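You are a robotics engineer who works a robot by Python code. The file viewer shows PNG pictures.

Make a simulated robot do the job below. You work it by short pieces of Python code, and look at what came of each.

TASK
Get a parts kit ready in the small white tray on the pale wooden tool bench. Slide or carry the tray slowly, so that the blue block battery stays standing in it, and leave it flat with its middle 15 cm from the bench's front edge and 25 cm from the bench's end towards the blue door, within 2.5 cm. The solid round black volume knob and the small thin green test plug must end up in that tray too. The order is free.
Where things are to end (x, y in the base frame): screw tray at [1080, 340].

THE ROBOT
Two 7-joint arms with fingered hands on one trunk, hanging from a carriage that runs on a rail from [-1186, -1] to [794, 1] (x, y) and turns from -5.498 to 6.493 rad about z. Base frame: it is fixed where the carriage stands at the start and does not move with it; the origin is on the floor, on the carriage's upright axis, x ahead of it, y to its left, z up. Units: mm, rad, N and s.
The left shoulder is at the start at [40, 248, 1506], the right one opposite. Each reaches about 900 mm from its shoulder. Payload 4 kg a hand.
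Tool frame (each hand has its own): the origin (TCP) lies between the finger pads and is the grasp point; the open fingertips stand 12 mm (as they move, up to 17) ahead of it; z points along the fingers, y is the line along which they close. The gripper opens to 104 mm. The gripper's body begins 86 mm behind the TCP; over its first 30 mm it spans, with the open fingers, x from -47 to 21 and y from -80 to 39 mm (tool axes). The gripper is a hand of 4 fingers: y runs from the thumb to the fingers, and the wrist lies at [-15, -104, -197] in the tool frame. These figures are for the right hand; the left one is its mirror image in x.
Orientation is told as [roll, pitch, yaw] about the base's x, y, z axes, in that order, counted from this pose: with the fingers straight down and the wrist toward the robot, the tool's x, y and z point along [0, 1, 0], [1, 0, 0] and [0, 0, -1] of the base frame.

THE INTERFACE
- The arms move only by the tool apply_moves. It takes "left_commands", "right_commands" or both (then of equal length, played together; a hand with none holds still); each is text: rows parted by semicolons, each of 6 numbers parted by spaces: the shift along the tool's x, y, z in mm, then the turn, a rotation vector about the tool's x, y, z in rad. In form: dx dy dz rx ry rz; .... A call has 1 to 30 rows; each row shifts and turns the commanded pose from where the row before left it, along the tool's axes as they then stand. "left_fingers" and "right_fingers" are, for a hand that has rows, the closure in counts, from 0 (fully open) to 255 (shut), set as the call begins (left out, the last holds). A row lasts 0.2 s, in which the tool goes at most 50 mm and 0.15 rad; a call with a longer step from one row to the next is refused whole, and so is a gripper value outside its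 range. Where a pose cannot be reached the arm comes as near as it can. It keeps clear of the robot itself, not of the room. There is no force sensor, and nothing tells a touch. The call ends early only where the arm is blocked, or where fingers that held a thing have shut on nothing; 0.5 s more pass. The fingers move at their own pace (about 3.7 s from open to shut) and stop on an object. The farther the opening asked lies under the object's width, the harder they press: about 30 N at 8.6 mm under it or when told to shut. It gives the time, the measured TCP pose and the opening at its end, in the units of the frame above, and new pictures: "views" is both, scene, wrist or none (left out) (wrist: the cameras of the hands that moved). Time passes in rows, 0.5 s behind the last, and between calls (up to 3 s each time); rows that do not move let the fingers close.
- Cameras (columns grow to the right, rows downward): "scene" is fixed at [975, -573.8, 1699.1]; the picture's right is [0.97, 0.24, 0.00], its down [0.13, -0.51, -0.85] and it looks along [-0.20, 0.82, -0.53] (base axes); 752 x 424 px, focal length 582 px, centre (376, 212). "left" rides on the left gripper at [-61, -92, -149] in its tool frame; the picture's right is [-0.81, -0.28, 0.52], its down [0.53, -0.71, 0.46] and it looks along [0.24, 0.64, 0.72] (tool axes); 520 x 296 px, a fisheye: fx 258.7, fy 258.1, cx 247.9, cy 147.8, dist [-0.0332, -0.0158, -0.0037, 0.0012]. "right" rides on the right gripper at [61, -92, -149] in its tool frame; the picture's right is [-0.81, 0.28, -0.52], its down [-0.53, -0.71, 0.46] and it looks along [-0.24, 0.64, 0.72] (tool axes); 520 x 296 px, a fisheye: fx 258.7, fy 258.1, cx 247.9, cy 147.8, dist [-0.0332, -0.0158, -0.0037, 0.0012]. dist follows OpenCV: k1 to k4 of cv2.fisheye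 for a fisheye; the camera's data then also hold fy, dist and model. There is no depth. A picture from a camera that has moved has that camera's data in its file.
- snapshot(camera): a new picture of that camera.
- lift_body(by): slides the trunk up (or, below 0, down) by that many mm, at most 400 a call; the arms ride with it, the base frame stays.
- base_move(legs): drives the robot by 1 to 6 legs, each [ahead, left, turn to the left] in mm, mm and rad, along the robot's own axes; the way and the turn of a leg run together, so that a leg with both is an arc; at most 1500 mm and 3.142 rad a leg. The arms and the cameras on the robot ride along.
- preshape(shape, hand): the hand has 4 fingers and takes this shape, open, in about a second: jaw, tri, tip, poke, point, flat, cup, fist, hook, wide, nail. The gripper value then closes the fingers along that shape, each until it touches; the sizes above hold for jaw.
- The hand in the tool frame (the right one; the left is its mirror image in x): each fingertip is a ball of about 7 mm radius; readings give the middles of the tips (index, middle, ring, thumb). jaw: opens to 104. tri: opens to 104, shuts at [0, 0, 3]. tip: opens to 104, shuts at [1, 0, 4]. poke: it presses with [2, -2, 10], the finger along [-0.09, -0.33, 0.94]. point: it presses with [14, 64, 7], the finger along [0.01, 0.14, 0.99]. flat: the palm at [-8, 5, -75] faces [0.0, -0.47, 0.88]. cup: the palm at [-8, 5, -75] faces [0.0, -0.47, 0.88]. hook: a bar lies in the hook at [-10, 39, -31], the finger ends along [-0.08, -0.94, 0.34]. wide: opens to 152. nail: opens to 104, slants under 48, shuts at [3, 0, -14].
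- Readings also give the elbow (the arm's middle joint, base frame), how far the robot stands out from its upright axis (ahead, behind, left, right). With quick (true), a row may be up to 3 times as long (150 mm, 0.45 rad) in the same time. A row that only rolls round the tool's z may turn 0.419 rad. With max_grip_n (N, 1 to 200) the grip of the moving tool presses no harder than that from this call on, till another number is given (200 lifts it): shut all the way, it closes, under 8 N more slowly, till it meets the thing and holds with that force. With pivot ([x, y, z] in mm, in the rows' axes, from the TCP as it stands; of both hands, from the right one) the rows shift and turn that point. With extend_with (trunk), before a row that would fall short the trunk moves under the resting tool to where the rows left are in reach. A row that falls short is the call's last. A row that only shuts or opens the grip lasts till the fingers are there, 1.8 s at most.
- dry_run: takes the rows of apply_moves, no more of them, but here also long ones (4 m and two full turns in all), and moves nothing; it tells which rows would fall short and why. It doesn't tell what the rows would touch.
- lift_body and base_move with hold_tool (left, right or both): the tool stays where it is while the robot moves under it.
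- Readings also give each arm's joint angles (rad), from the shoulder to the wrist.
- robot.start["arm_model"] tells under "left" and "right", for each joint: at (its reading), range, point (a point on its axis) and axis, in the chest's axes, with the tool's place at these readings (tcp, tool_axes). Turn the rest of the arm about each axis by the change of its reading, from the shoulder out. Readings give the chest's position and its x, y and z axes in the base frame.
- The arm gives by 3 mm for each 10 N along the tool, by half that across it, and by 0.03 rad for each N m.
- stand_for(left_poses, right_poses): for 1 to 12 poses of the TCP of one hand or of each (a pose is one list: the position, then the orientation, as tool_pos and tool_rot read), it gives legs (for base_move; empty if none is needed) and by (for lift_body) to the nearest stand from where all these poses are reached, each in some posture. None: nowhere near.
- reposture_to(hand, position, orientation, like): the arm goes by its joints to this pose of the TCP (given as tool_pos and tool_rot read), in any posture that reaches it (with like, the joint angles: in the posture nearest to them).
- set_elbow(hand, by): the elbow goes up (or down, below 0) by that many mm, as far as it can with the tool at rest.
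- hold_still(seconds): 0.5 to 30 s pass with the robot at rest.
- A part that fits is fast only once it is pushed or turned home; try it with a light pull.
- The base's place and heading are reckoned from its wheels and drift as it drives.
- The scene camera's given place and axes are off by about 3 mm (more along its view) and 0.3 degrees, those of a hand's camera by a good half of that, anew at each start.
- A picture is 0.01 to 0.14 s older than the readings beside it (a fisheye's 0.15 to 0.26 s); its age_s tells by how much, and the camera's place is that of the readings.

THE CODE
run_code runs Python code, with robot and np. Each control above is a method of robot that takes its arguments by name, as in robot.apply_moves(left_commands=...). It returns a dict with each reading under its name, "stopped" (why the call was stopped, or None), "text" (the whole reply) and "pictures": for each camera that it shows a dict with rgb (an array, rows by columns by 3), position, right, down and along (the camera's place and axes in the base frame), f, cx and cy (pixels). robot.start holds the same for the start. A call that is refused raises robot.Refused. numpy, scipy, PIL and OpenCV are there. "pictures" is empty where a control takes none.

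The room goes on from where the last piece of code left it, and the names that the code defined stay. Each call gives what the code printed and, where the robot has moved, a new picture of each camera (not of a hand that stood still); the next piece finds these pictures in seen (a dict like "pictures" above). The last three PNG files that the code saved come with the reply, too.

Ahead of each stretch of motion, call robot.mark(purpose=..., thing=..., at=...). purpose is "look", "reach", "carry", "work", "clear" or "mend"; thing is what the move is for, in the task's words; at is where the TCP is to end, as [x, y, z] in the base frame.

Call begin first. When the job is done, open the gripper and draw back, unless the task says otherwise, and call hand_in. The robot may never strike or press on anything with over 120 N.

Request:
begin()

```text
The code runs in /workdir/runs/start0.
clock: 0.0
left_tool_pos: [386.3, 507.4, 1121.3]
left_tool_rot: [0.0, -0.001, 0.0]
left_gripper_width: 103.4
left_shape: jaw
left_fingertips: [[-5.4, 57.2, 3.5], [11.8, 59.0, 4.0], [28.4, 60.0, 0.2], [-0.8, -59.5, 1.9]]
left_joint angles: [-0.511, 0.625, 0.572, 2.028, 0.878, -1.124, -0.152]
left_elbow: [-62.3, 449.0, 1273.1]
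right_tool_pos: [526.5, 57.7, 1100.4]
right_tool_rot: [0.001, -0.001, 0.0]
right_gripper_width: 103.8
right_shape: jaw
right_fingertips: [[6.2, 57.9, 2.3], [-10.9, 59.3, 3.6], [-28.1, 58.6, 0.1], [0.0, -58.2, 2.2]]
right_joint angles: [0.63, 0.113, -1.059, 1.564, 0.042, -1.457, 1.058]
right_elbow: [242.9, -259.1, 1250.9]
trunk travel left (down, up): [-628.0, 135.0]
robot x, y, heading: [2.3, -0.1, -0.001]
stands out: [603.0, 128.0, 565.0, 329.0]
chest position: [-0.6, -0.2, 1506.4]
chest axes: [[1.0, 0.0, 0.0], [0.0, 1.0, 0.0], [0.0, 0.0, 1.0]]
at 0 s; pictures: scene, right, left
```

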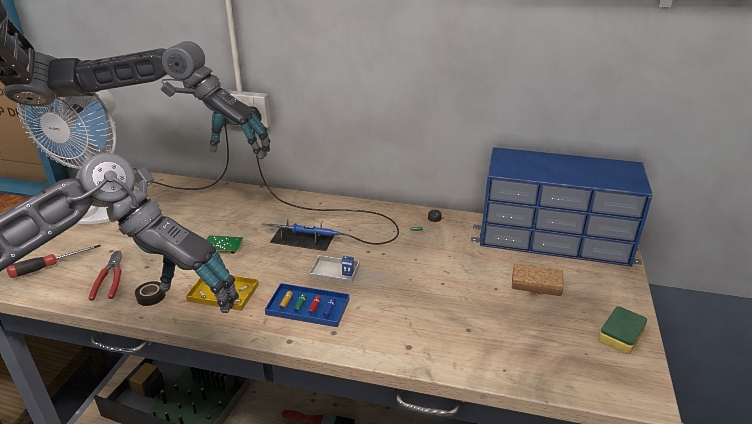

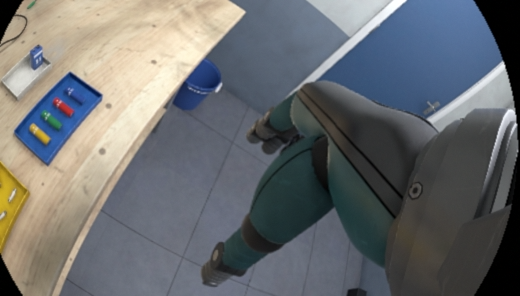

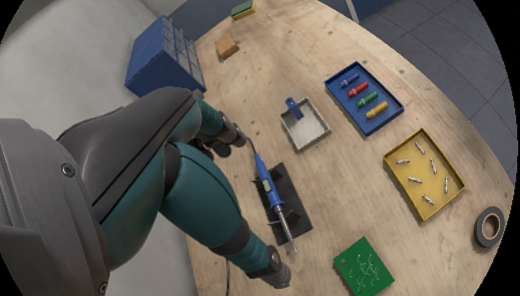

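```python
import numpy as np, cv2
from PIL import Image
S=robot.start
print(S.keys())
for k,v in S['pictures'].items():
    print(k,{a:(b if a!='rgb' else b.shape) for a,b in v.items()})
print(S['arm_model'])
def up(rgb,box,s,name):
    x0,y0,x1,y1=box
    im=cv2.resize(np.ascontiguousarray(rgb[y0:y1,x0:x1]),None,fx=s,fy=s,interpolation=cv2.INTER_CUBIC)
    Image.fromarray(im).save(name)
sc=S['pictures']['scene']
up(sc['rgb'],(280,190,480,300),6,'a.png')
up(sc['rgb'],(0,0,752,424),2,'b.png')
up(S['pictures']['left']['rgb'],(180,0,440,180),5,'c.png')
```

```text
dict_keys(['stopped', 'text', 'clock', 'left_tool_pos', 'left_tool_rot', 'left_gripper_width', 'left_shape', 'left_fingertips', 'left_joint angles', 'left_elbow', 'right_tool_pos', 'right_tool_rot', 'right_gripper_width', 'right_shape', 'right_fingertips', 'right_joint angles', 'right_elbow', 'trunk travel left (down, up)', 'robot x, y, heading', 'stands out', 'chest position', 'chest axes', 'pictures', 'arm_model'])
scene {'position': array([ 975. , -573.8, 1699.1]), 'right': array([0.9716, 0.2368, 0.    ]), 'down': array([ 0.1254, -0.5147, -0.8481]), 'along': array([-0.2008,  0.824 , -0.5298]), 'f': 582.5, 'cx': 376.0, 'cy': 212.0, 'age_s': 0.048, 'rgb': (424, 752, 3)}
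right {'position': array([ 434.8,  119.1, 1252.6]), 'right': array([ 0.2753, -0.8102,  0.5175]), 'down': array([-0.713 , -0.5331, -0.4554]), 'along': array([ 0.6447, -0.2436, -0.7245]), 'f': 258.7, 'cx': 247.9, 'cy': 147.8, 'fy': 258.1, 'dist': array([-0.0332, -0.0158, -0.0037,  0.0012]), 'model': 'fisheye', 'age_s': 0.222, 'rgb': (296, 520, 3)}
left {'position': array([ 294.1,  443.9, 1269. ]), 'right': array([-0.2741, -0.8107, -0.5173]), 'down': array([-0.7144,  0.5318, -0.4548]), 'along': array([ 0.6438,  0.245 , -0.7249]), 'f': 258.7, 'cx': 247.9, 'cy': 147.8, 'fy': 258.1, 'dist': array([-0.0332, -0.0158, -0.0037,  0.0012]), 'model': 'fisheye', 'age_s': 0.193, 'rgb': (296, 520, 3)}
{'left': {'at': [-0.51068, 0.62448, 0.57264, 2.0279, 0.87755, -1.12434, -0.15202], 'range': [[-1.15192, 2.96706], [-0.40143, 2.56563], [-2.56563, 2.56563], [0.03491, 2.51327], [-2.86234, 2.86234], [-2.00713, 2.00713], [-3.00197, 3.00197]], 'point': [[40.0, 176.5, 0.0], [40.0, 248.3, 0.0], [1.4, 305.2, -68.9], [-61.4, 451.5, -233.8], [49.1, 489.0, -233.6], [281.4, 521.6, -187.7], [314.5, 521.6, -231.7]], 'axis': [[0.0, -1.0, 0.0], [0.8724, 0.0, -0.4888], [0.3965, -0.5846, 0.7078], [0.2326, -0.6819, -0.6935], [-0.9719, -0.1366, -0.1917], [0.1209, -0.9885, 0.0911], [-0.6018, 0.0, 0.7987]], 'slides': [False, False, False, False, False, False, False], 'tcp': [385.8, 506.6, -385.0], 'tool_axes': [[0.0, 1.0, 0.0], [1.0, 0.0, 0.0], [0.0, 0.0, -1.0]]}, 'right': {'at': [0.63041, 0.1131, -1.06029, 1.56416, 0.04224, -1.45805, 1.05784], 'range': [[-1.15192, 2.96706], [-0.40143, 2.56563], [-2.56563, 2.56563], [0.03491, 2.51327], [-2.86234, 2.86234], [-2.00713, 2.00713], [-3.00197, 3.00197]], 'point': [[40.0, -176.5, 0.0], [40.0, -248.3, 0.0], [97.0, -259.3, -78.1], [244.0, -258.2, -254.0], [313.3, -164.4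, -255.9], [422.4, 42.6, -207.3], [455.5, 42.6, -251.2]], 'axis': [[0.0, -1.0, 0.0], [-0.8077, 0.0, -0.5895], [0.5858, -0.1129, -0.8026], [0.6722, -0.4855, 0.5589], [0.4567, 0.8661, 0.2032], [0.6963, -0.4901, 0.5244], [0.6016, 0.0, -0.7988]], 'slides': [False, False, False, False, False, False, False], 'tcp': [526.8, 57.6, -404.6], 'tool_axes': [[-0.0007, 1.0, -0.0004], [1.0, 0.0007, -0.0002], [-0.0002, -0.0004, -1.0]]}}
at 0 s; pictures: a.png, b.png, c.png
```

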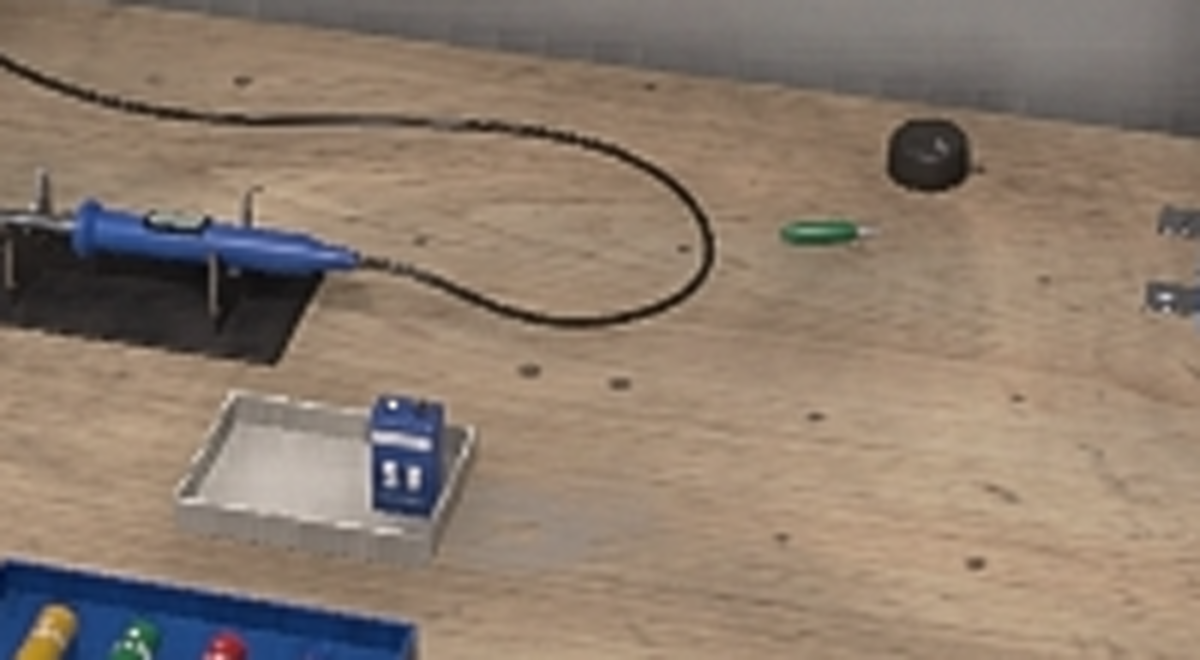

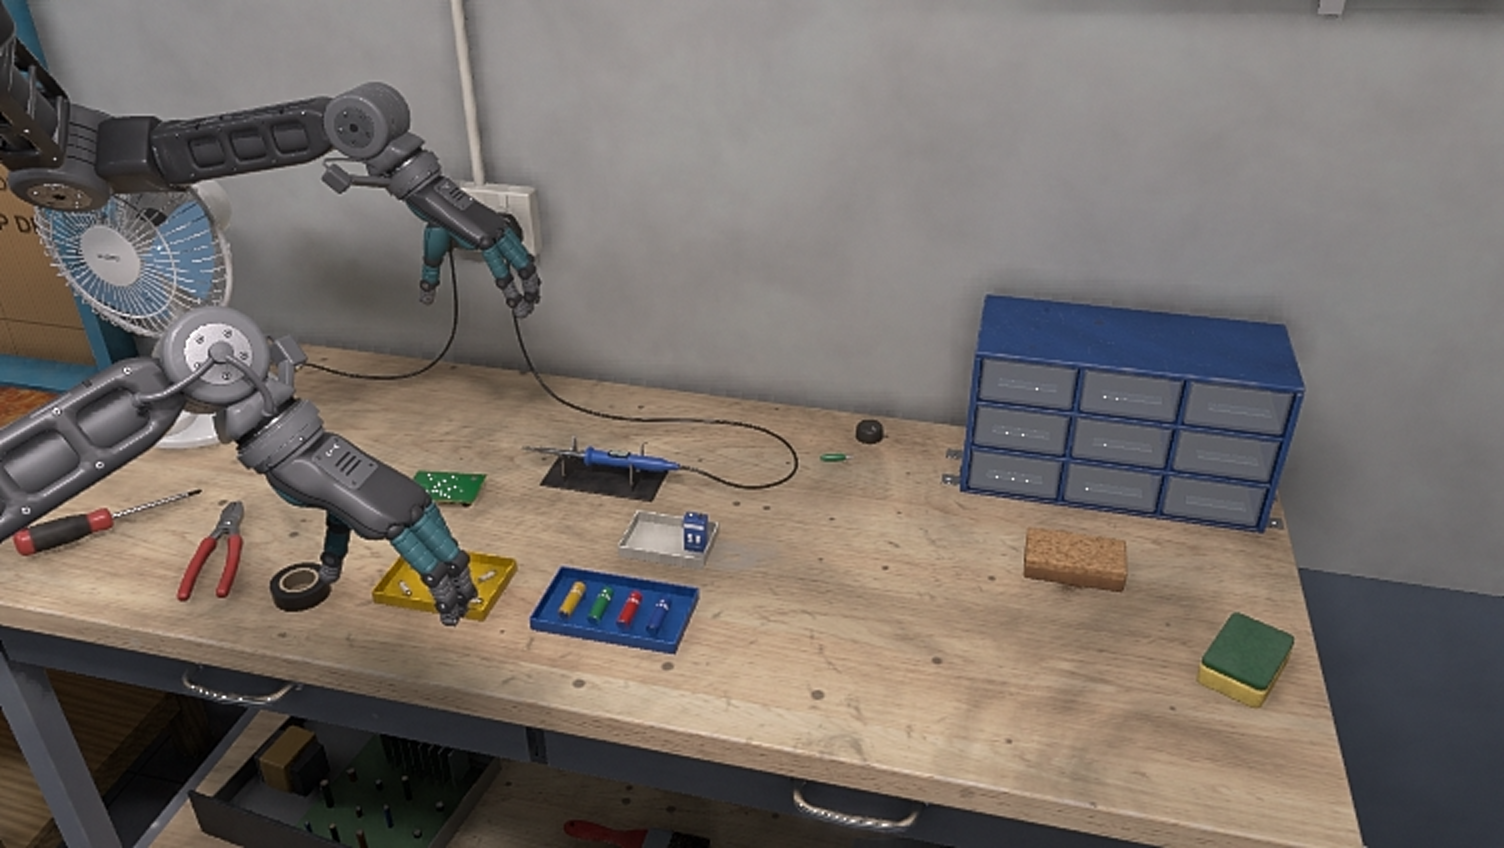

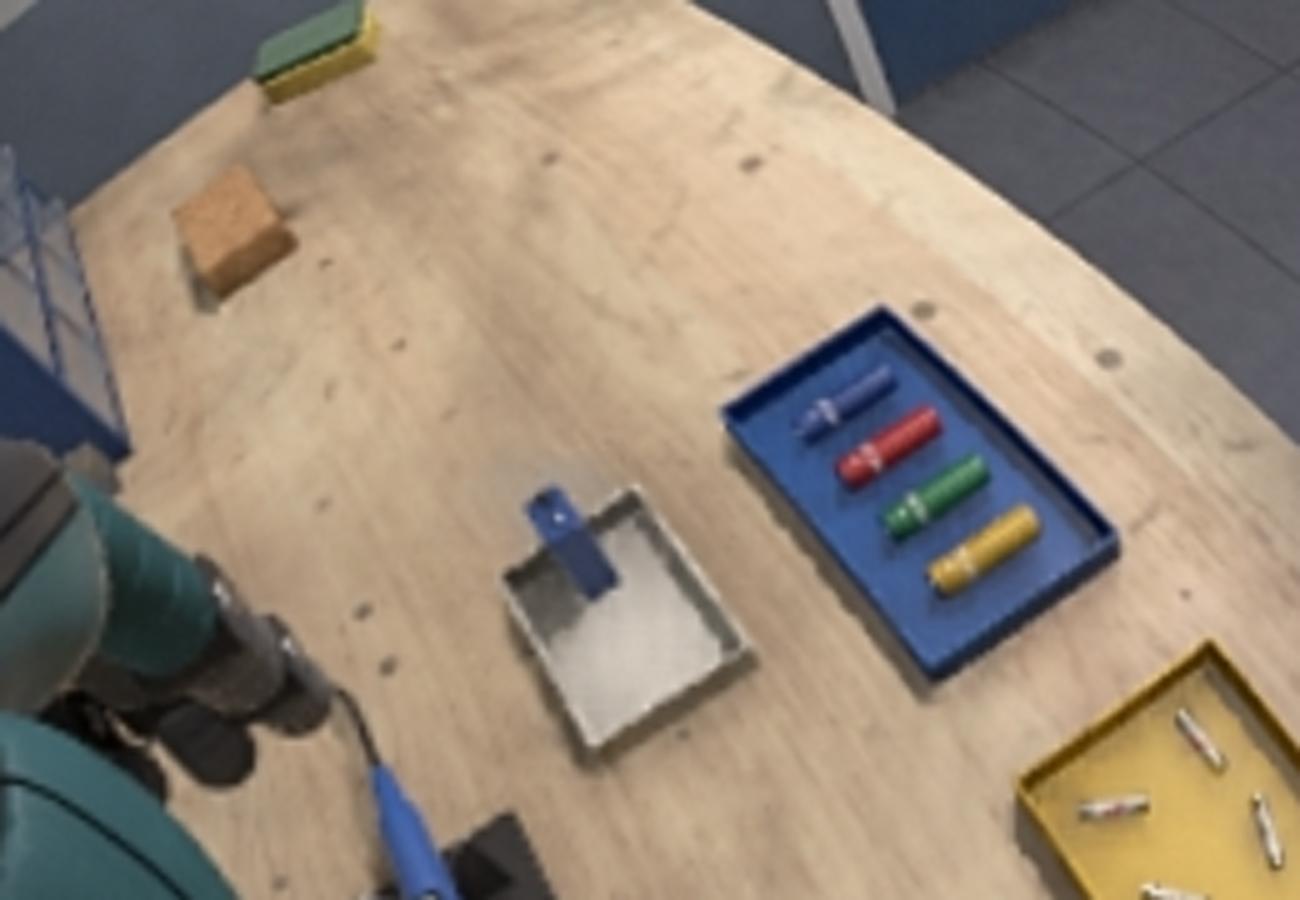

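```python
def ray(c,u,v):
    if c.get('model')=='fisheye':
        K=np.array([[c['f'],0,c['cx']],[0,c['fy'],c['cy']],[0,0,1.]])
        p=cv2.fisheye.undistortPoints(np.array([[[u,v]]],float),K,np.array(c['dist'],float))[0,0]
    else:
        p=[(u-c['cx'])/c['f'],(v-c['cy'])/c['f']]
    d=p[0]*np.array(c['right'])+p[1]*np.array(c['down'])+np.array(c['along'])
    return np.array(c['position'],float),d/np.linalg.norm(d)
def proj(c,P):
    P=np.atleast_2d(np.array(P,float))-c['position']
    q=np.stack([P@c['right'],P@c['down'],P@c['along']],1)
    if c.get('model')=='fisheye':
        r=np.hypot(q[:,0],q[:,1]); th=np.arctan2(r,q[:,2]); k=c['dist']
        td=th*(1+k[0]*th**2+k[1]*th**4+k[2]*th**6+k[3]*th**8)
        return np.stack([c['cx']+c['f']*td*q[:,0]/r,c['cy']+c['fy']*td*q[:,1]/r],1)
    return np.stack([c['cx']+c['f']*q[:,0]/q[:,2],c['cy']+c['f']*q[:,1]/q[:,2]],1)
def onz(c,u,v,z):
    o,d=ray(c,u,v); return o+d*(z-o[2])/d[2]
def tri(*obs):
    A=np.zeros((3,3));b=np.zeros(3);R=[]
    for c,u,v in obs:
        o,d=ray(c,u,v);M=np.eye(3)-np.outer(d,d);A+=M;b+=M@o;R.append((M,o))
    P=np.linalg.solve(A,b)
    return P.round(1),[round(float(np.linalg.norm(M@(P-o))),1) for M,o in R]
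L0=S['pictures']['left'];R0=S['pictures']['right']
def A(x,y): return (sc,280+(x+.5)/6-.5,190+(y+.5)/6-.5)
def B(x,y): return (sc,(x+.5)/2-.5,(y+.5)/2-.5)
def C(x,y): return (L0,180+(x+.5)/5-.5,(y+.5)/5-.5)
print('knots')
print(tri(A(529,371),C(387,665)))
print(tri(A(619,384),C(362,611)))
print(tri(B(579,684),C(1107,358)))
print(tri(B(667,666),C(923,311)))
print(tri(B(818,695),C(751,164)))
print(tri(B(936,660),C(549,158)))
print('tray')
print(tri(A(233,394),C(592,750)))
print(tri(A(177,497),C(750,648)))
print(tri(A(434,535),C(636,486)))
print(tri(A(476,428),C(501,574)))
print('battery top',tri(A(408,405),C(550,508)))
print('blue tray')
print(tri(B(562,568),C(933,672)),tri(B(699,587),C(722,410)),tri(B(678,641),C(882,307)),tri(B(531,619),C(1120,543)))
up(R0['rgb'],(0,0,260,180),5,'a.png')
up(sc['rgb'],(300,245,370,290),16,'b.png')
up(sc['rgb'],(395,200,455,240),16,'c.png')
```

```text
knots
(array([680.4, 549.6, 859.7]), [0.1, 0.1])
(array([718.2, 550.1, 859.4]), [0.1, 0.1])
(array([603.8, 213.3, 859.6]), [0.4, 0.4])
(array([682.1, 258.4, 859.9]), [0.3, 0.3])
(array([839.8, 255.1, 859.8]), [0.1, 0.1])
(array([948.6, 332.5, 860.8]), [0.9, 0.9])
tray
(array([574. , 487.2, 873.2]), [0.9, 0.9])
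(array([574.4, 416.8, 874.2]), [1.8, 1.8])
(array([676.1, 416.5, 874.6]), [2.3, 2.3])
(array([674.7, 484.8, 875.4]), [1.4, 1.4])
battery top (array([658. , 451.1, 908.3]), [0.9, 0.9])
blue tray
(array([524.5, 366.4, 871.2]), [2.1, 2.1]) (array([684.5, 366.1, 875.5]), [1.9, 1.9]) (array([686.1, 278.4, 874.8]), [2.9, 2.9]) (array([524.1, 278. , 872. ]), [2.6, 2.6])
at 0 s; pictures: a.png, b.png, c.png
```

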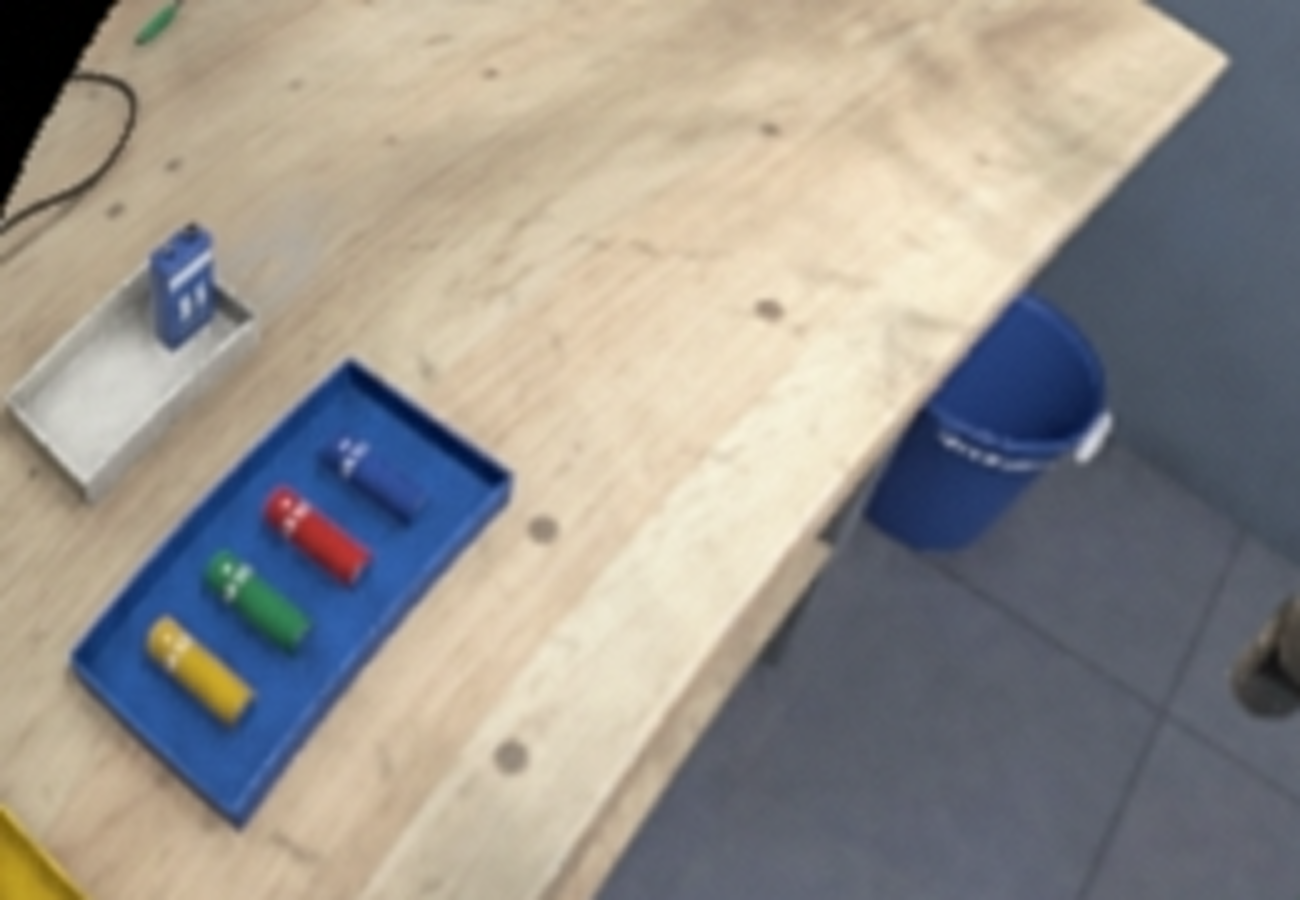

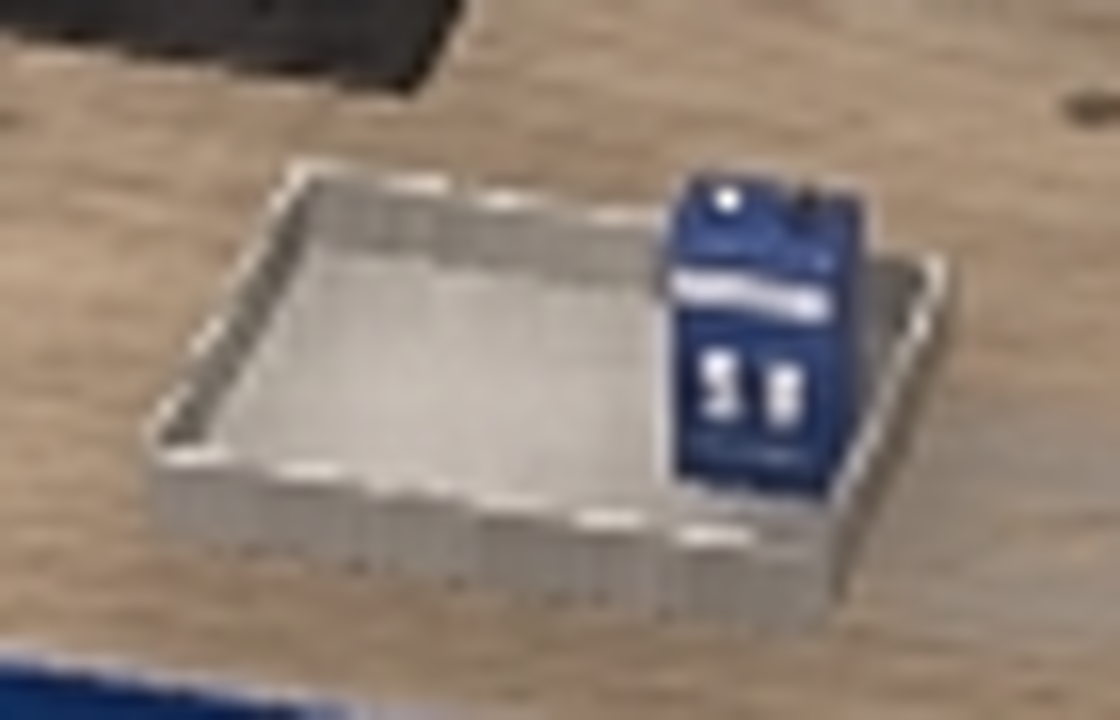

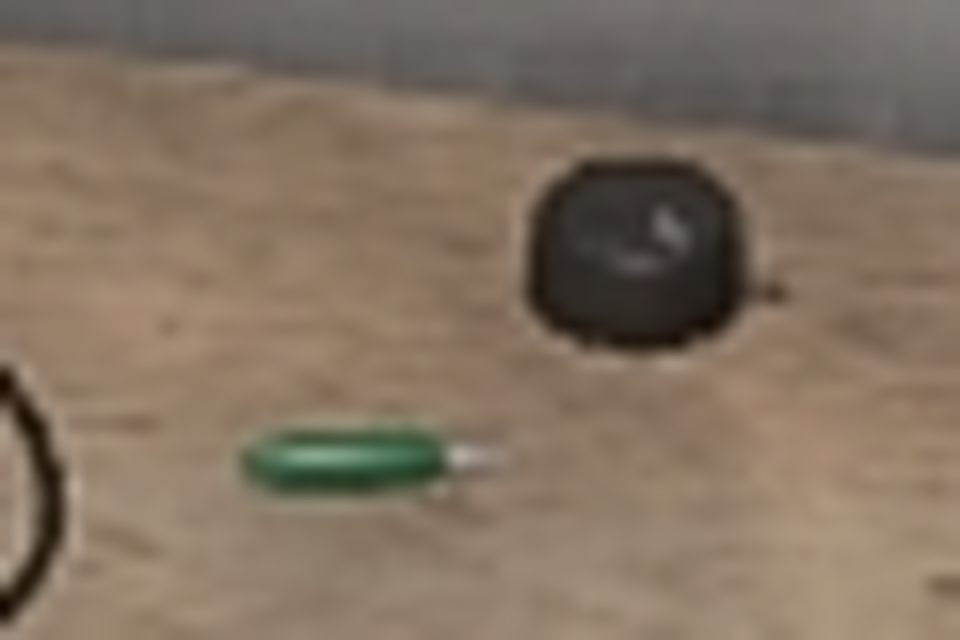

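```python
ZB=860
def top(c,x0,x1,y0,y1,z,s,name,step=50):
    xs=np.arange(x0,x1,1/s);ys=np.arange(y1,y0,-1/s)
    X,Y=np.meshgrid(xs,ys)
    p=proj(c,np.stack([X.ravel(),Y.ravel(),np.full(X.size,z)],1)).astype(np.float32)
    im=cv2.remap(np.ascontiguousarray(c['rgb']),p[:,0].reshape(X.shape),p[:,1].reshape(X.shape),cv2.INTER_CUBIC)
    ov=im.copy()
    for x in range(int(np.ceil(x0/step))*step,x1,step):
        cv2.line(ov,(int((x-x0)*s),0),(int((x-x0)*s),im.shape[0]),(255,0,0),1)
    for y in range(int(np.ceil(y0/step))*step,y1,step):
        cv2.line(ov,(0,int((y1-y)*s)),(im.shape[1],int((y1-y)*s)),(255,0,0),1)
    im=cv2.addWeighted(im,.7,ov,.3,0)
    for x in range(int(np.ceil(x0/step))*step,x1,step): cv2.putText(im,str(x),(int((x-x0)*s)+2,12),0,.4,(255,255,0),1)
    for y in range(int(np.ceil(y0/step))*step,y1,step): cv2.putText(im,str(y),(2,int((y1-y)*s)-2),0,.4,(255,255,0),1)
    Image.fromarray(im).save(name)
top(sc,100,1400,100,850,ZB,1.2,'a.png')
def D(x,y): return (sc,395+(x+.5)/16-.5,200+(y+.5)/16-.5)
def E(x,y): return (R0,(x+.5)/5-.5,(y+.5)/5-.5)
def F(x,y): return (sc,300+(x+.5)/16-.5,245+(y+.5)/16-.5)
print('plug',onz(*D(240,462),864),onz(*D(445,458),864),onz(*D(505,457),864))
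print('plug R',onz(*E(138,42),864),onz(*E(175,8),864))
print('knob',onz(*D(638,255),869),onz(*D(638,353),860),onz(*D(527,270),869),onz(*D(748,270),869))
print('wall',onz(*D(0,42),860),onz(*D(950,160),860))
print('corner',onz(*E(1229,62),860), onz(*B(1362,840),860),onz(*B(1297,570),860))
print(tri(F(150,450),E(88,485),C(750,648)),tri(F(300,165),E(8,405),C(592,750)),tri(F(825,545),E(256,320),C(636,486)))
for z in (874,876,878):
  print(z,[onz(*F(*p),z).round(1) for p in [(148,452),(300,163),(945,258),(826,548)]])
print([onz(*F(*p),860).round(1) for p in [(152,535),(828,635)]])
```

```text
plug [761.82573379 667.69525107 864.        ] [793.85839911 676.70636576 864.        ] [803.2500784  679.29658412 864.        ]
plug R [766.00941356 680.91526858 864.        ] [800.09276145 691.54007368 864.        ]
knob [815.71181741 737.16033483 869.        ] [818.66018497 721.28952805 860.        ] [798.51601453 728.17485441 869.        ] [834.18206668 736.86744514 869.        ]
wall [694.99602852 793.96360805 860.        ] [861.16748227 794.15150599 860.        ]
corner [1336.43628347  186.09347124  860.        ] [1330.12970783  196.78510358  860.        ] [1330.01806719  575.04806581  860.        ]
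(array([573.9, 417.8, 875.5]), [1.7, 3.0, 2.7]) (array([573.1, 488. , 875.3]), [1.3, 2.0, 1.9]) (array([673.3, 418.2, 876.6]), [2.3, 3.5, 3.1])
874 [array([574.9, 417.7, 874. ]), array([573.8, 489.3, 874. ]), array([673.7, 489.3, 874. ]), array([675.2, 419.6, 874. ])]
876 [array([575.8, 415.3, 876. ]), array([574.7, 486.8, 876. ]), array([674.4, 486.8, 876. ]), array([675.9, 417.1, 876. ])]
878 [array([576.8, 412.9, 878. ]), array([575.7, 484.2, 878. ]), array([675.1, 484.2, 878. ]), array([676.6, 414.7, 878. ])]
[array([575.1, 416.3, 860. ]), array([675.7, 417.5, 860. ])]
at 0 s; pictures: a.png
```

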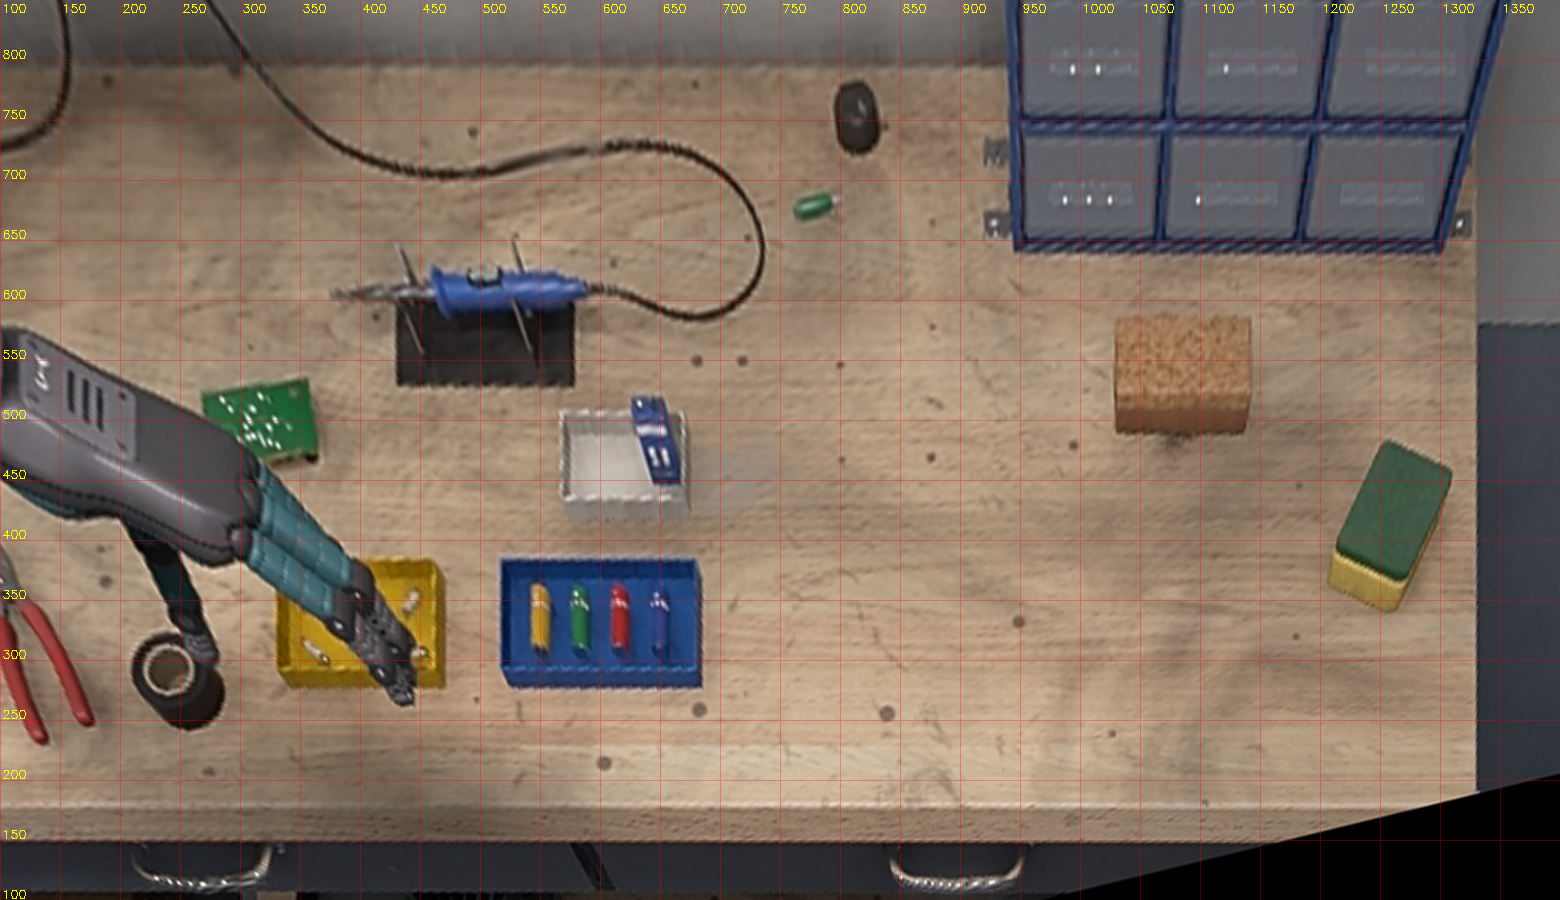

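```python
from scipy.spatial.transform import Rotation as Rot, Slerp
from scipy.optimize import least_squares
def ony(c,u,v,y):
    o,d=ray(c,u,v); return o+d*(y-o[1])/d[1]
print('bracket',ony(sc,665,7,795),ony(sc,490,0,795),ony(sc,376,0,795),'socket',ony(sc,268,95,780),ony(sc,268,125,780))
print('cab top',ony(*B(977,355),640),'iron',ony(*B(630,460),565))
R00=np.array([[0,1,0],[1,0,0],[0,0,-1.]]).T
def RM(rpy): return Rot.from_euler('xyz',rpy).as_matrix()@R00
def RPY(R): return Rot.from_matrix(R@R00.T).as_euler('xyz')
AM=S['arm_model']['left']
def fk(q,chest):
    R=np.eye(3);t=np.zeros(3);pts=[]
    for i in range(7):
        p=np.array(AM['point'][i]);a=np.array(AM['axis'][i]);a=a/np.linalg.norm(a)
        pts.append(R@p+t+chest)
        Ri=Rot.from_rotvec(a*(q[i]-AM['at'][i])).as_matrix()
        t=R@(p-Ri@p)+t;R=R@Ri
    return R@np.array(AM['tcp'])+t+chest,R@np.array(AM['tool_axes']).T,np.array(pts)
lo,hi=np.array(AM['range']).T
def ik(P,R,chest,q0):
    def f(q):
        p,r,_=fk(q,chest)
        return np.r_[(p-P)/100,Rot.from_matrix(r@R.T).as_rotvec()*2,0.02*((q-(lo+hi)/2)/((hi-lo)/2))**3]
    s=least_squares(f,np.clip(q0,lo+1e-3,hi-1e-3),bounds=(lo,hi))
    return s.x,np.linalg.norm(s.fun[:6])
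poses=[[816,738,873,0,0,2.3],[605,451,878,0,0,1.57],[778,672,865,0,0,1.845],[635,451,874,0,0,1.57],[1090,337,874,0,0,1.57]]
for bx in (400,500,600,700):
  for cz in (1506,1420):
    q=np.array(AM['at']);print(bx,cz)
    for p in poses:
        ch=np.array([bx,0,cz]);q,e=ik(np.array(p[:3]),RM(p[3:]),ch,q)
        print('   ',q.round(2),round(e,3),'margin',np.minimum(q-lo,hi-q).min().round(2),'elbow',fk(q,ch)[2][3].round())
print(robot.stand_for(left_poses=poses)['text'])
```

```text
bracket [1264.11077725  795.         1417.04621891] [ 902.15245278  795.         1412.91381041] [ 641.45130569  795.         1399.79939752] socket [ 352.66535417  780.         1148.29222417] [ 343.61765003  780.         1062.25238065]
cab top [ 946.62138399  640.         1053.0542352 ] iron [540.15622648 565.         891.39842181]
400 1506
    [ 0.68  0.51  0.92  0.18 -1.08 -0.95  1.91] 0.427 margin 0.15 elbow [ 626.  427. 1307.]
    [ 0.45  0.08 -1.08  0.03  0.11 -1.33  2.35] 1.69 margin 0.0 elbow [ 593.  248. 1218.]
    [ 0.67  0.52 -0.56  0.03  0.2  -0.83  1.78] 0.22 margin 0.0 elbow [ 641.  395. 1296.]
    [ 0.5   0.1  -1.05  0.03  0.14 -1.3   2.26] 1.568 margin 0.0 elbow [ 610.  254. 1228.]
    [ 0.88  0.08 -0.95  0.18  0.16 -0.96  2.04] 0.692 margin 0.15 elbow [ 703.  249. 1313.]
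400 1420
    [ 0.81  0.55  0.85  0.19 -1.05 -1.16  1.82] 0.062 margin 0.15 elbow [ 645.  438. 1252.]
    [ 0.58  0.12 -1.07  0.03  0.25 -1.59  2.11] 2.197 margin 0.0 elbow [ 632.  259. 1157.]
    [ 0.82  0.57 -0.72  0.03  0.39 -1.08  1.62] 0.629 margin 0.0 elbow [ 663.  407. 1243.]
    [ 0.64  0.13 -1.05  0.03  0.27 -1.56  2.03] 2.059 margin 0.0 elbow [ 646.  265. 1168.]
    [ 1.    0.07 -0.95  0.18  0.22 -1.15  1.95] 0.332 margin 0.15 elbow [ 723.  245. 1259.]
500 1506
    [ 0.57  0.55  0.91  0.21 -0.97 -1.    1.84] 0.014 margin 0.17 elbow [ 699.  438. 1294.]
    [ 0.14  0.01 -1.15  0.03 -0.25 -1.36  2.94] 1.905 margin 0.0 elbow [ 597.  224. 1186.]
    [ 0.57  0.57 -0.64  0.03  0.38 -0.85  1.71] 0.629 margin 0.0 elbow [ 713.  407. 1280.]
    [ 0.25  0.03 -1.14  0.03 -0.1  -1.35  2.72] 1.836 margin 0.0 elbow [ 632.  230. 1194.]
    [ 0.81  0.05 -0.75  0.19 -0.03 -1.12  2.05] 0.08 margin 0.15 elbow [ 792.  243. 1299.]
500 1420
    [ 0.55  0.23  1.22  0.95 -1.09 -1.2   1.38] 0.0 margin 0.64 elbow [ 710.  352. 1162.]
    [-1.01  0.02  0.29  2.2  -0.42 -1.15  1.6 ] 0.0 margin 0.14 elbow [ 281.  262. 1223.]
    [-0.13  0.24  0.67  1.48 -0.35 -1.3   1.28] 0.0 margin 0.64 elbow [ 523.  343. 1109.]
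    [-0.92  0.06  0.27  2.17 -0.42 -1.22  1.6 ] 0.0 margin 0.23 elbow [ 300.  276. 1202.]
    [ 0.57  0.15 -0.38  0.87 -0.3  -1.53  1.83] 0.0 margin 0.47 elbow [ 739.  286. 1165.]
600 1506
    [ 0.23  0.28  1.1   0.88 -0.77 -1.09  1.49] 0.0 margin 0.68 elbow [ 723.  365. 1213.]
    [-1.09 -0.02  0.28  1.9  -0.57 -0.81  1.82] 0.0 margin 0.06 elbow [ 366.  249. 1330.]
    [-0.32  0.22  0.68  1.35 -0.29 -1.03  1.39] 0.0 margin 0.62 elbow [ 564.  337. 1202.]
    [-1.03  0.02  0.25  1.89 -0.55 -0.88  1.82] 0.0 margin 0.12 elbow [ 377.  263. 1314.]
    [ 0.26  0.15 -0.29  1.06 -0.42 -1.44  1.9 ] 0.0 margin 0.55 elbow [ 752.  287. 1202.]
600 1420
    [ 0.3   0.15  1.23  1.26 -0.84 -1.24  1.21] 0.0 margin 0.55 elbow [ 745.  326. 1121.]
    [-1.15 -0.34  0.48  2.2  -0.38 -0.77  1.35] 0.001 margin 0.0 elbow [ 367.  153. 1269.]
    [-0.37  0.16  0.78  1.66 -0.23 -1.23  1.22] 0.0 margin 0.56 elbow [ 545.  321. 1117.]
    [-1.15 -0.15  0.37  2.2  -0.43 -0.92  1.54] 0.0 margin 0.0 elbow [ 357.  210. 1263.]
    [ 0.17  0.07 -0.12  1.4  -0.55 -1.63  1.66] 0.0 margin 0.38 elbow [ 726.  268. 1106.]
700 1506
    [-0.04  0.23  1.1   1.11 -0.53 -1.1   1.4 ] 0.0 margin 0.63 elbow [ 743.  348. 1196.]
    [-1.15 -0.29  0.5   1.81 -0.57 -0.45  1.65] 0.0 margin 0.0 elbow [ 463.  170. 1353.]
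    [-0.48  0.11  0.84  1.44 -0.21 -0.9   1.26] 0.0 margin 0.51 elbow [ 610.  305. 1213.]
    [-1.15 -0.18  0.4   1.83 -0.62 -0.57  1.78] 0.0 margin 0.0 elbow [ 458.  202. 1349.]
    [-0.08  0.13 -0.18  1.44 -0.52 -1.48  1.84] 0.0 margin 0.52 elbow [ 744.  285. 1182.]
700 1420
    [ 0.03  0.13  1.23  1.44 -0.57 -1.27  1.16] 0.0 margin 0.53 elbow [ 759.  318. 1102.]
    [-1.15 -0.4   0.68  2.07 -0.09 -0.66  1.07] 0.365 margin 0.0 elbow [ 470.  139. 1274.]
    [-0.53  0.04  0.94  1.74 -0.13 -1.1   1.1 ] 0.0 margin 0.44 elbow [ 592.  285. 1132.]
    [-1.15 -0.4   0.61  2.11 -0.22 -0.67  1.18] 0.231 margin 0.0 elbow [ 471.  138. 1273.]
    [-0.14  0.06 -0.08  1.74 -0.6  -1.64  1.63] 0.0 margin 0.37 elbow [ 724.  264. 1095.]
legs: [[673.8, 0.8, 0.0]]
by: -100.0
at 0 s; pictures: scene
```

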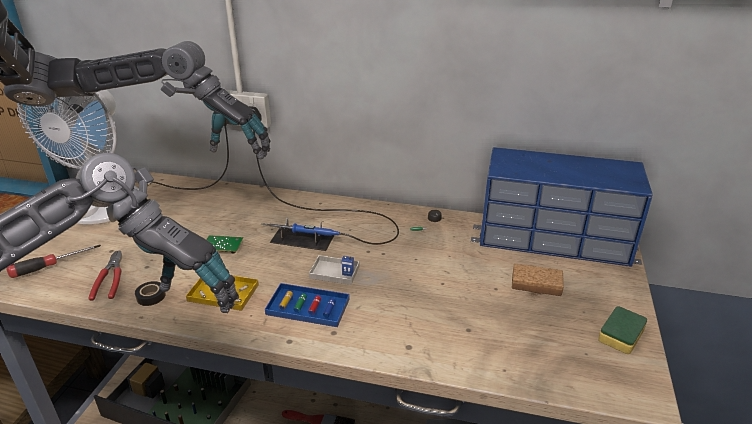

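```python
def RT(yaw,tilt=0): return RM([np.radians(tilt),0,np.radians(yaw)])
way=[([816,741,960],RT(0,10)),([816,741,876],RT(0,10)),([816,741,960],RT(0,10)),([608,452,960],RT(60,10)),([608,452,878],RT(60,10)),([608,452,960],RT(60,10)),([778,672,940],RT(106)),([778,672,858],RT(106)),([608,452,950],RT(90)),([608,452,860],RT(90)),([635,451,874],RT(90)),([1090,337,874],RT(90)),([1090,337,1000],RT(90))]
for bx in (500,540,580):
  for cz in (1506,1476,1446):
    ch=np.array([bx,0,cz]);q=np.array(AM['at']);P,R,_=fk(q,ch);out=[]
    for P1,R1 in way:
        sl=Slerp([0,1],Rot.from_matrix([R,R1]))
        for t in (.25,.5,.75,1):
            q0=q.copy();q0[3]=max(q0[3],.6)
            q,e=ik(P+(np.array(P1)-P)*t,sl(t).as_matrix(),ch,q0)
        P,R=np.array(P1,float),R1
        out.append((round(float(np.minimum(q-lo,hi-q).min()),2) if e<.01 else -round(e,2)))
    print(bx,cz,[float(o) for o in out])
im=cv2.resize(sc['rgb'],None,fx=2,fy=2)
AR=S['arm_model']['right']
for bx,col in ((500,(255,0,0)),(560,(0,255,0)),(620,(0,255,255))):
    pts=np.array(AR['point']+[AR['tcp']])+[bx,0,1506]
    cv2.polylines(im,[(proj(sc,pts)*2).astype(np.int32)],False,col,3)
cv2.circle(im,tuple((proj(sc,[1080,337,860])[0]*2).astype(int).tolist()),30,(255,255,255),2)
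Image.fromarray(im).save('a.png')
up(sc['rgb'],(150,30,290,170),7,'b.png')
up(sc['rgb'],(80,160,260,330),6,'c.png')
```

```text
500 1506 [0.94, 0.57, 0.94, 0.1, 0.21, 0.1, 0.65, 0.71, 0.17, 0.3, 0.34, -0.08, 0.39]
500 1476 [0.94, 0.78, 0.94, 0.06, 0.17, 0.06, 0.62, 0.69, 0.13, 0.25, 0.29, 0.45, 0.33]
500 1446 [0.94, 0.94, 0.94, 0.04, 0.12, 0.04, 0.59, 0.67, 0.1, 0.21, 0.26, 0.55, 0.29]
540 1506 [0.88, 0.68, 0.88, 0.0, 0.13, 0.0, 0.62, 0.68, 0.07, 0.21, 0.24, 0.56, 0.35]
540 1476 [0.88, 0.87, 0.88, 0.0, 0.08, 0.0, 0.6, 0.66, 0.03, 0.16, 0.2, 0.56, 0.3]
540 1446 [0.89, 0.89, 0.89, 0.0, 0.04, 0.0, 0.58, 0.64, 0.0, 0.11, 0.15, 0.48, 0.25]
580 1506 [0.84, 0.75, 0.84, 0.0, 0.06, 0.0, 0.59, 0.64, 0.0, 0.14, 0.16, 0.55, 0.32]
580 1476 [0.83, 0.87, 0.83, 0.0, 0.01, 0.0, 0.57, 0.62, 0.0, 0.08, 0.11, 0.51, 0.28]
580 1446 [0.84, 0.85, 0.84, -0.11, 0.0, -0.11, 0.55, 0.6, 0.0, 0.03, 0.06, 0.44, 0.23]
at 0 s; pictures: a.png, b.png, c.png
```

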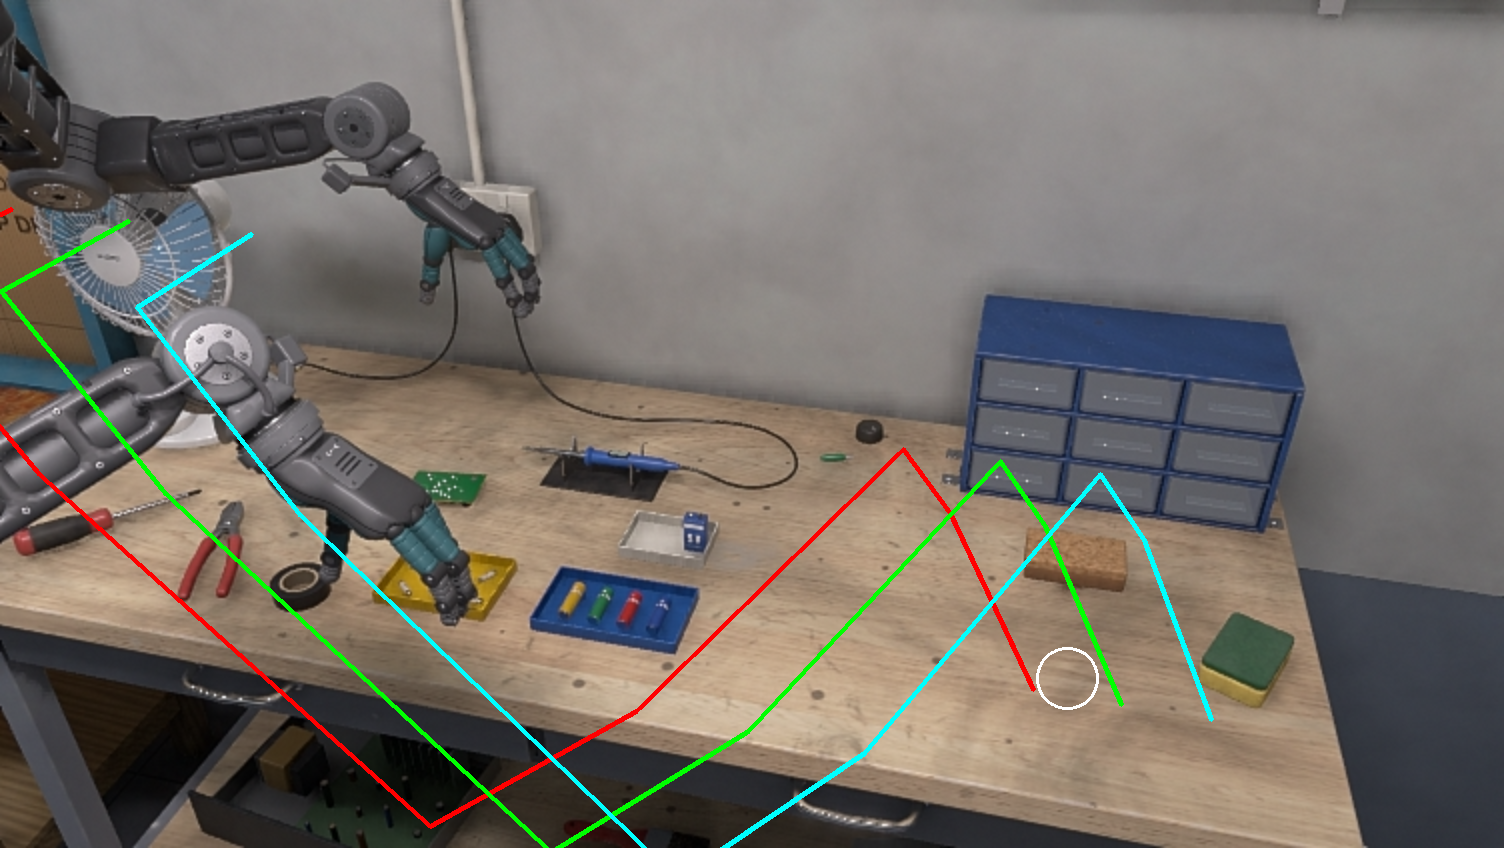

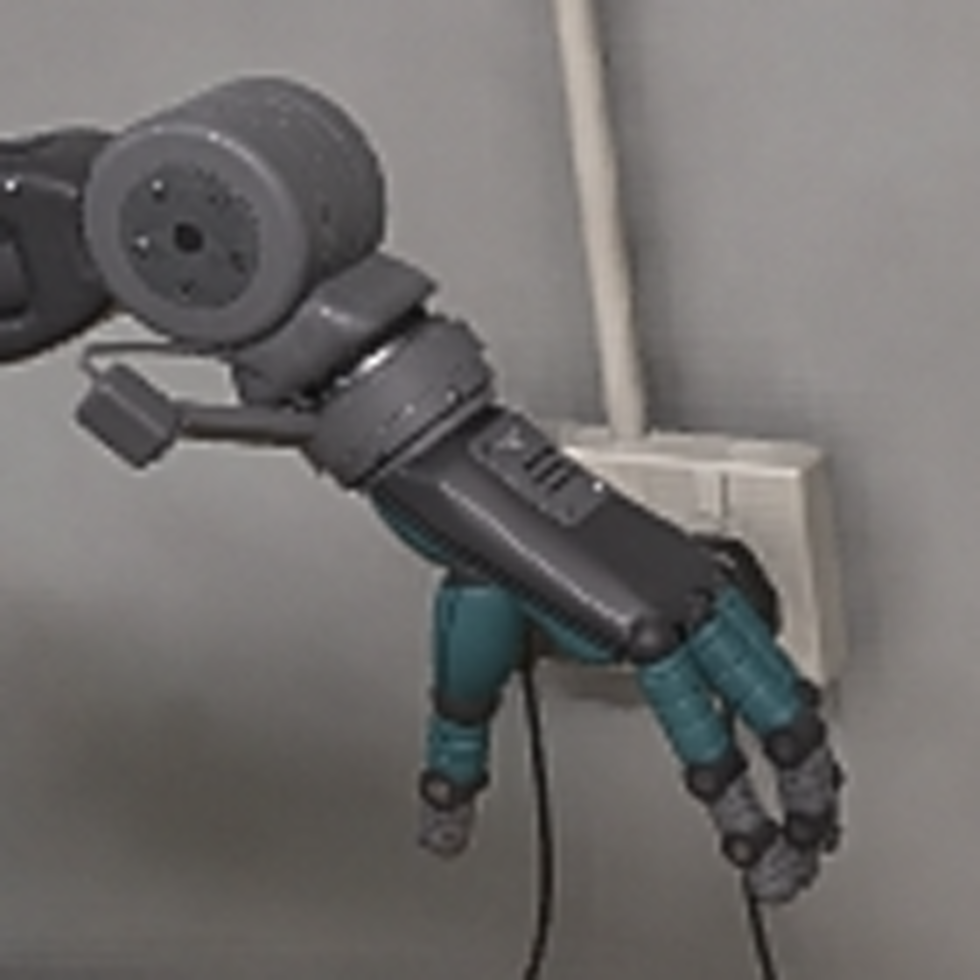

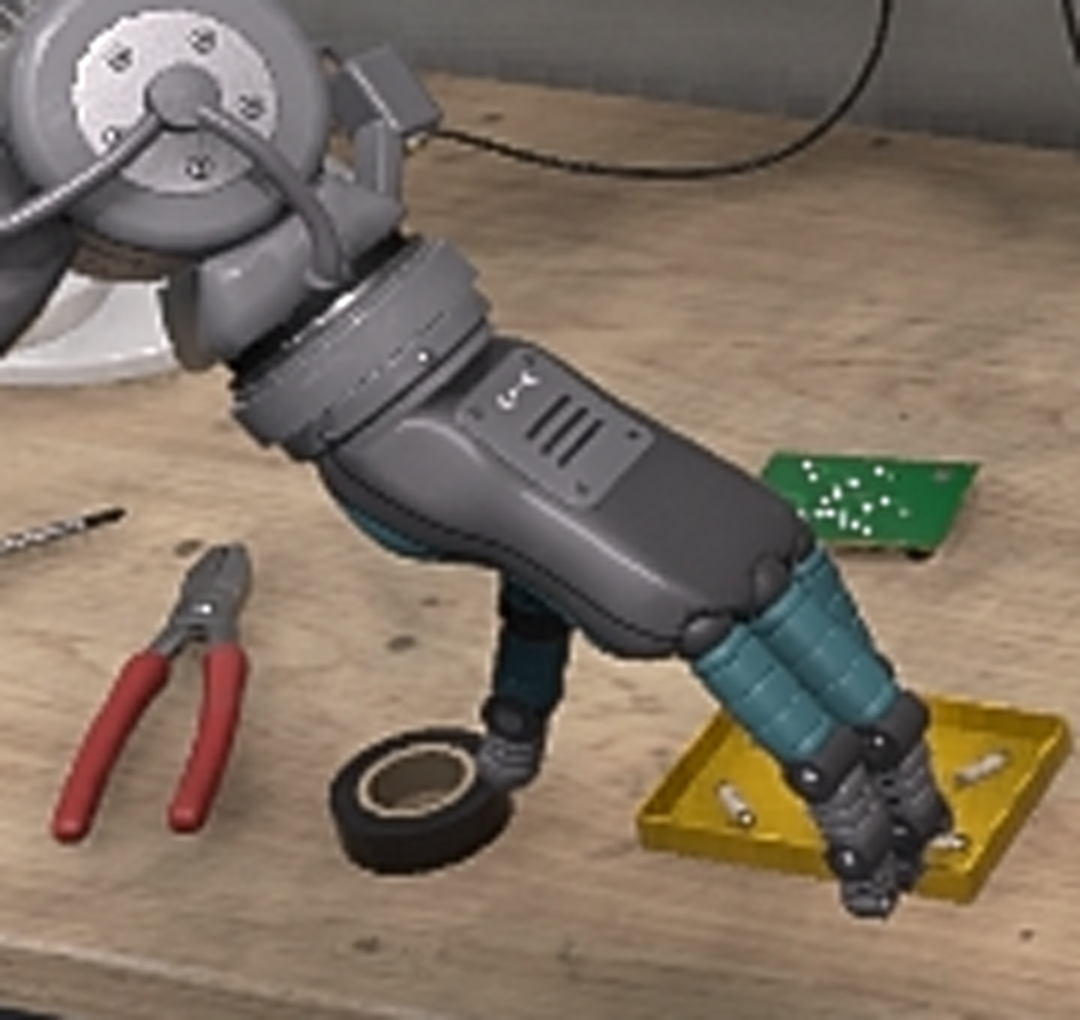

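```python
robot.mark(purpose="reach",thing="black volume knob",at=[816,738,876])
r=robot.base_move(legs=[[518,0,0]]);print(r['text'])
r=robot.preshape(shape="tip",hand="left");print(r['text'])
st=r
```

```text
clock: 3.2
left_tool_pos: [885.1, 513.1, 1120.0]
left_tool_rot: [0.0, 0.0, 0.014]
left_gripper_width: 103.4
left_shape: jaw
left_fingertips: [[-5.4, 57.2, 3.5], [11.8, 59.0, 4.0], [28.4, 60.0, 0.2], [-0.8, -59.5, 1.9]]
left_joint angles: [-0.511, 0.625, 0.572, 2.028, 0.878, -1.124, -0.152]
left_elbow: [439.8, 455.7, 1273.8]
right_tool_pos: [1033.4, 65.8, 1100.3]
right_tool_rot: [0.001, 0.001, 0.015]
right_gripper_width: 103.8
right_shape: jaw
right_fingertips: [[6.2, 57.9, 2.3], [-10.9, 59.3, 3.6], [-28.1, 58.6, 0.1], [0.0, -58.2, 2.2]]
right_joint angles: [0.63, 0.113, -1.061, 1.564, 0.042, -1.457, 1.058]
right_elbow: [753.4, -253.3, 1252.3]
trunk travel left (down, up): [-628.0, 135.0]
robot x, y, heading: [506.5, 0.9, 0.012]
stands out: [603.0, 128.0, 565.0, 329.0]
chest position: [507.5, 1.0, 1504.5]
chest axes: [[0.9999, 0.0146, 0.0001], [-0.0146, 0.9999, 0.0001], [-0.0001, -0.0001, 1.0]]
clock: 4.1
left_tool_pos: [885.5, 513.0, 1119.9]
left_tool_rot: [0.0, 0.0, 0.016]
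left_gripper_width: 101.6
left_shape: tip
left_fingertips: [[0.4, 56.1, 2.5], [9.2, -4.5, -42.2], [25.2, -8.7, -50.4], [-0.8, -59.5, 1.9]]
left_joint angles: [-0.511, 0.625, 0.572, 2.028, 0.878, -1.124, -0.152]
left_elbow: [438.6, 449.0, 1275.0]
right_tool_pos: [1033.9, 65.6, 1100.3]
right_tool_rot: [0.001, 0.001, 0.015]
right_gripper_width: 103.8
right_shape: jaw
right_fingertips: [[6.2, 57.9, 2.3], [-10.9, 59.3, 3.6], [-28.1, 58.6, 0.1], [0.0, -58.2, 2.2]]
right_joint angles: [0.63, 0.113, -1.059, 1.564, 0.042, -1.457, 1.058]
right_elbow: [755.3, -254.9, 1251.9]
trunk travel left (down, up): [-628.0, 135.0]
robot x, y, heading: [506.9, 0.9, 0.012]
stands out: [603.0, 128.0, 565.0, 329.0]
chest position: [507.9, 0.9, 1504.5]
chest axes: [[0.9999, 0.0146, 0.0], [-0.0146, 0.9999, 0.0], [0.0, 0.0, 1.0]]
at 4 s; pictures: scene, right, left
```

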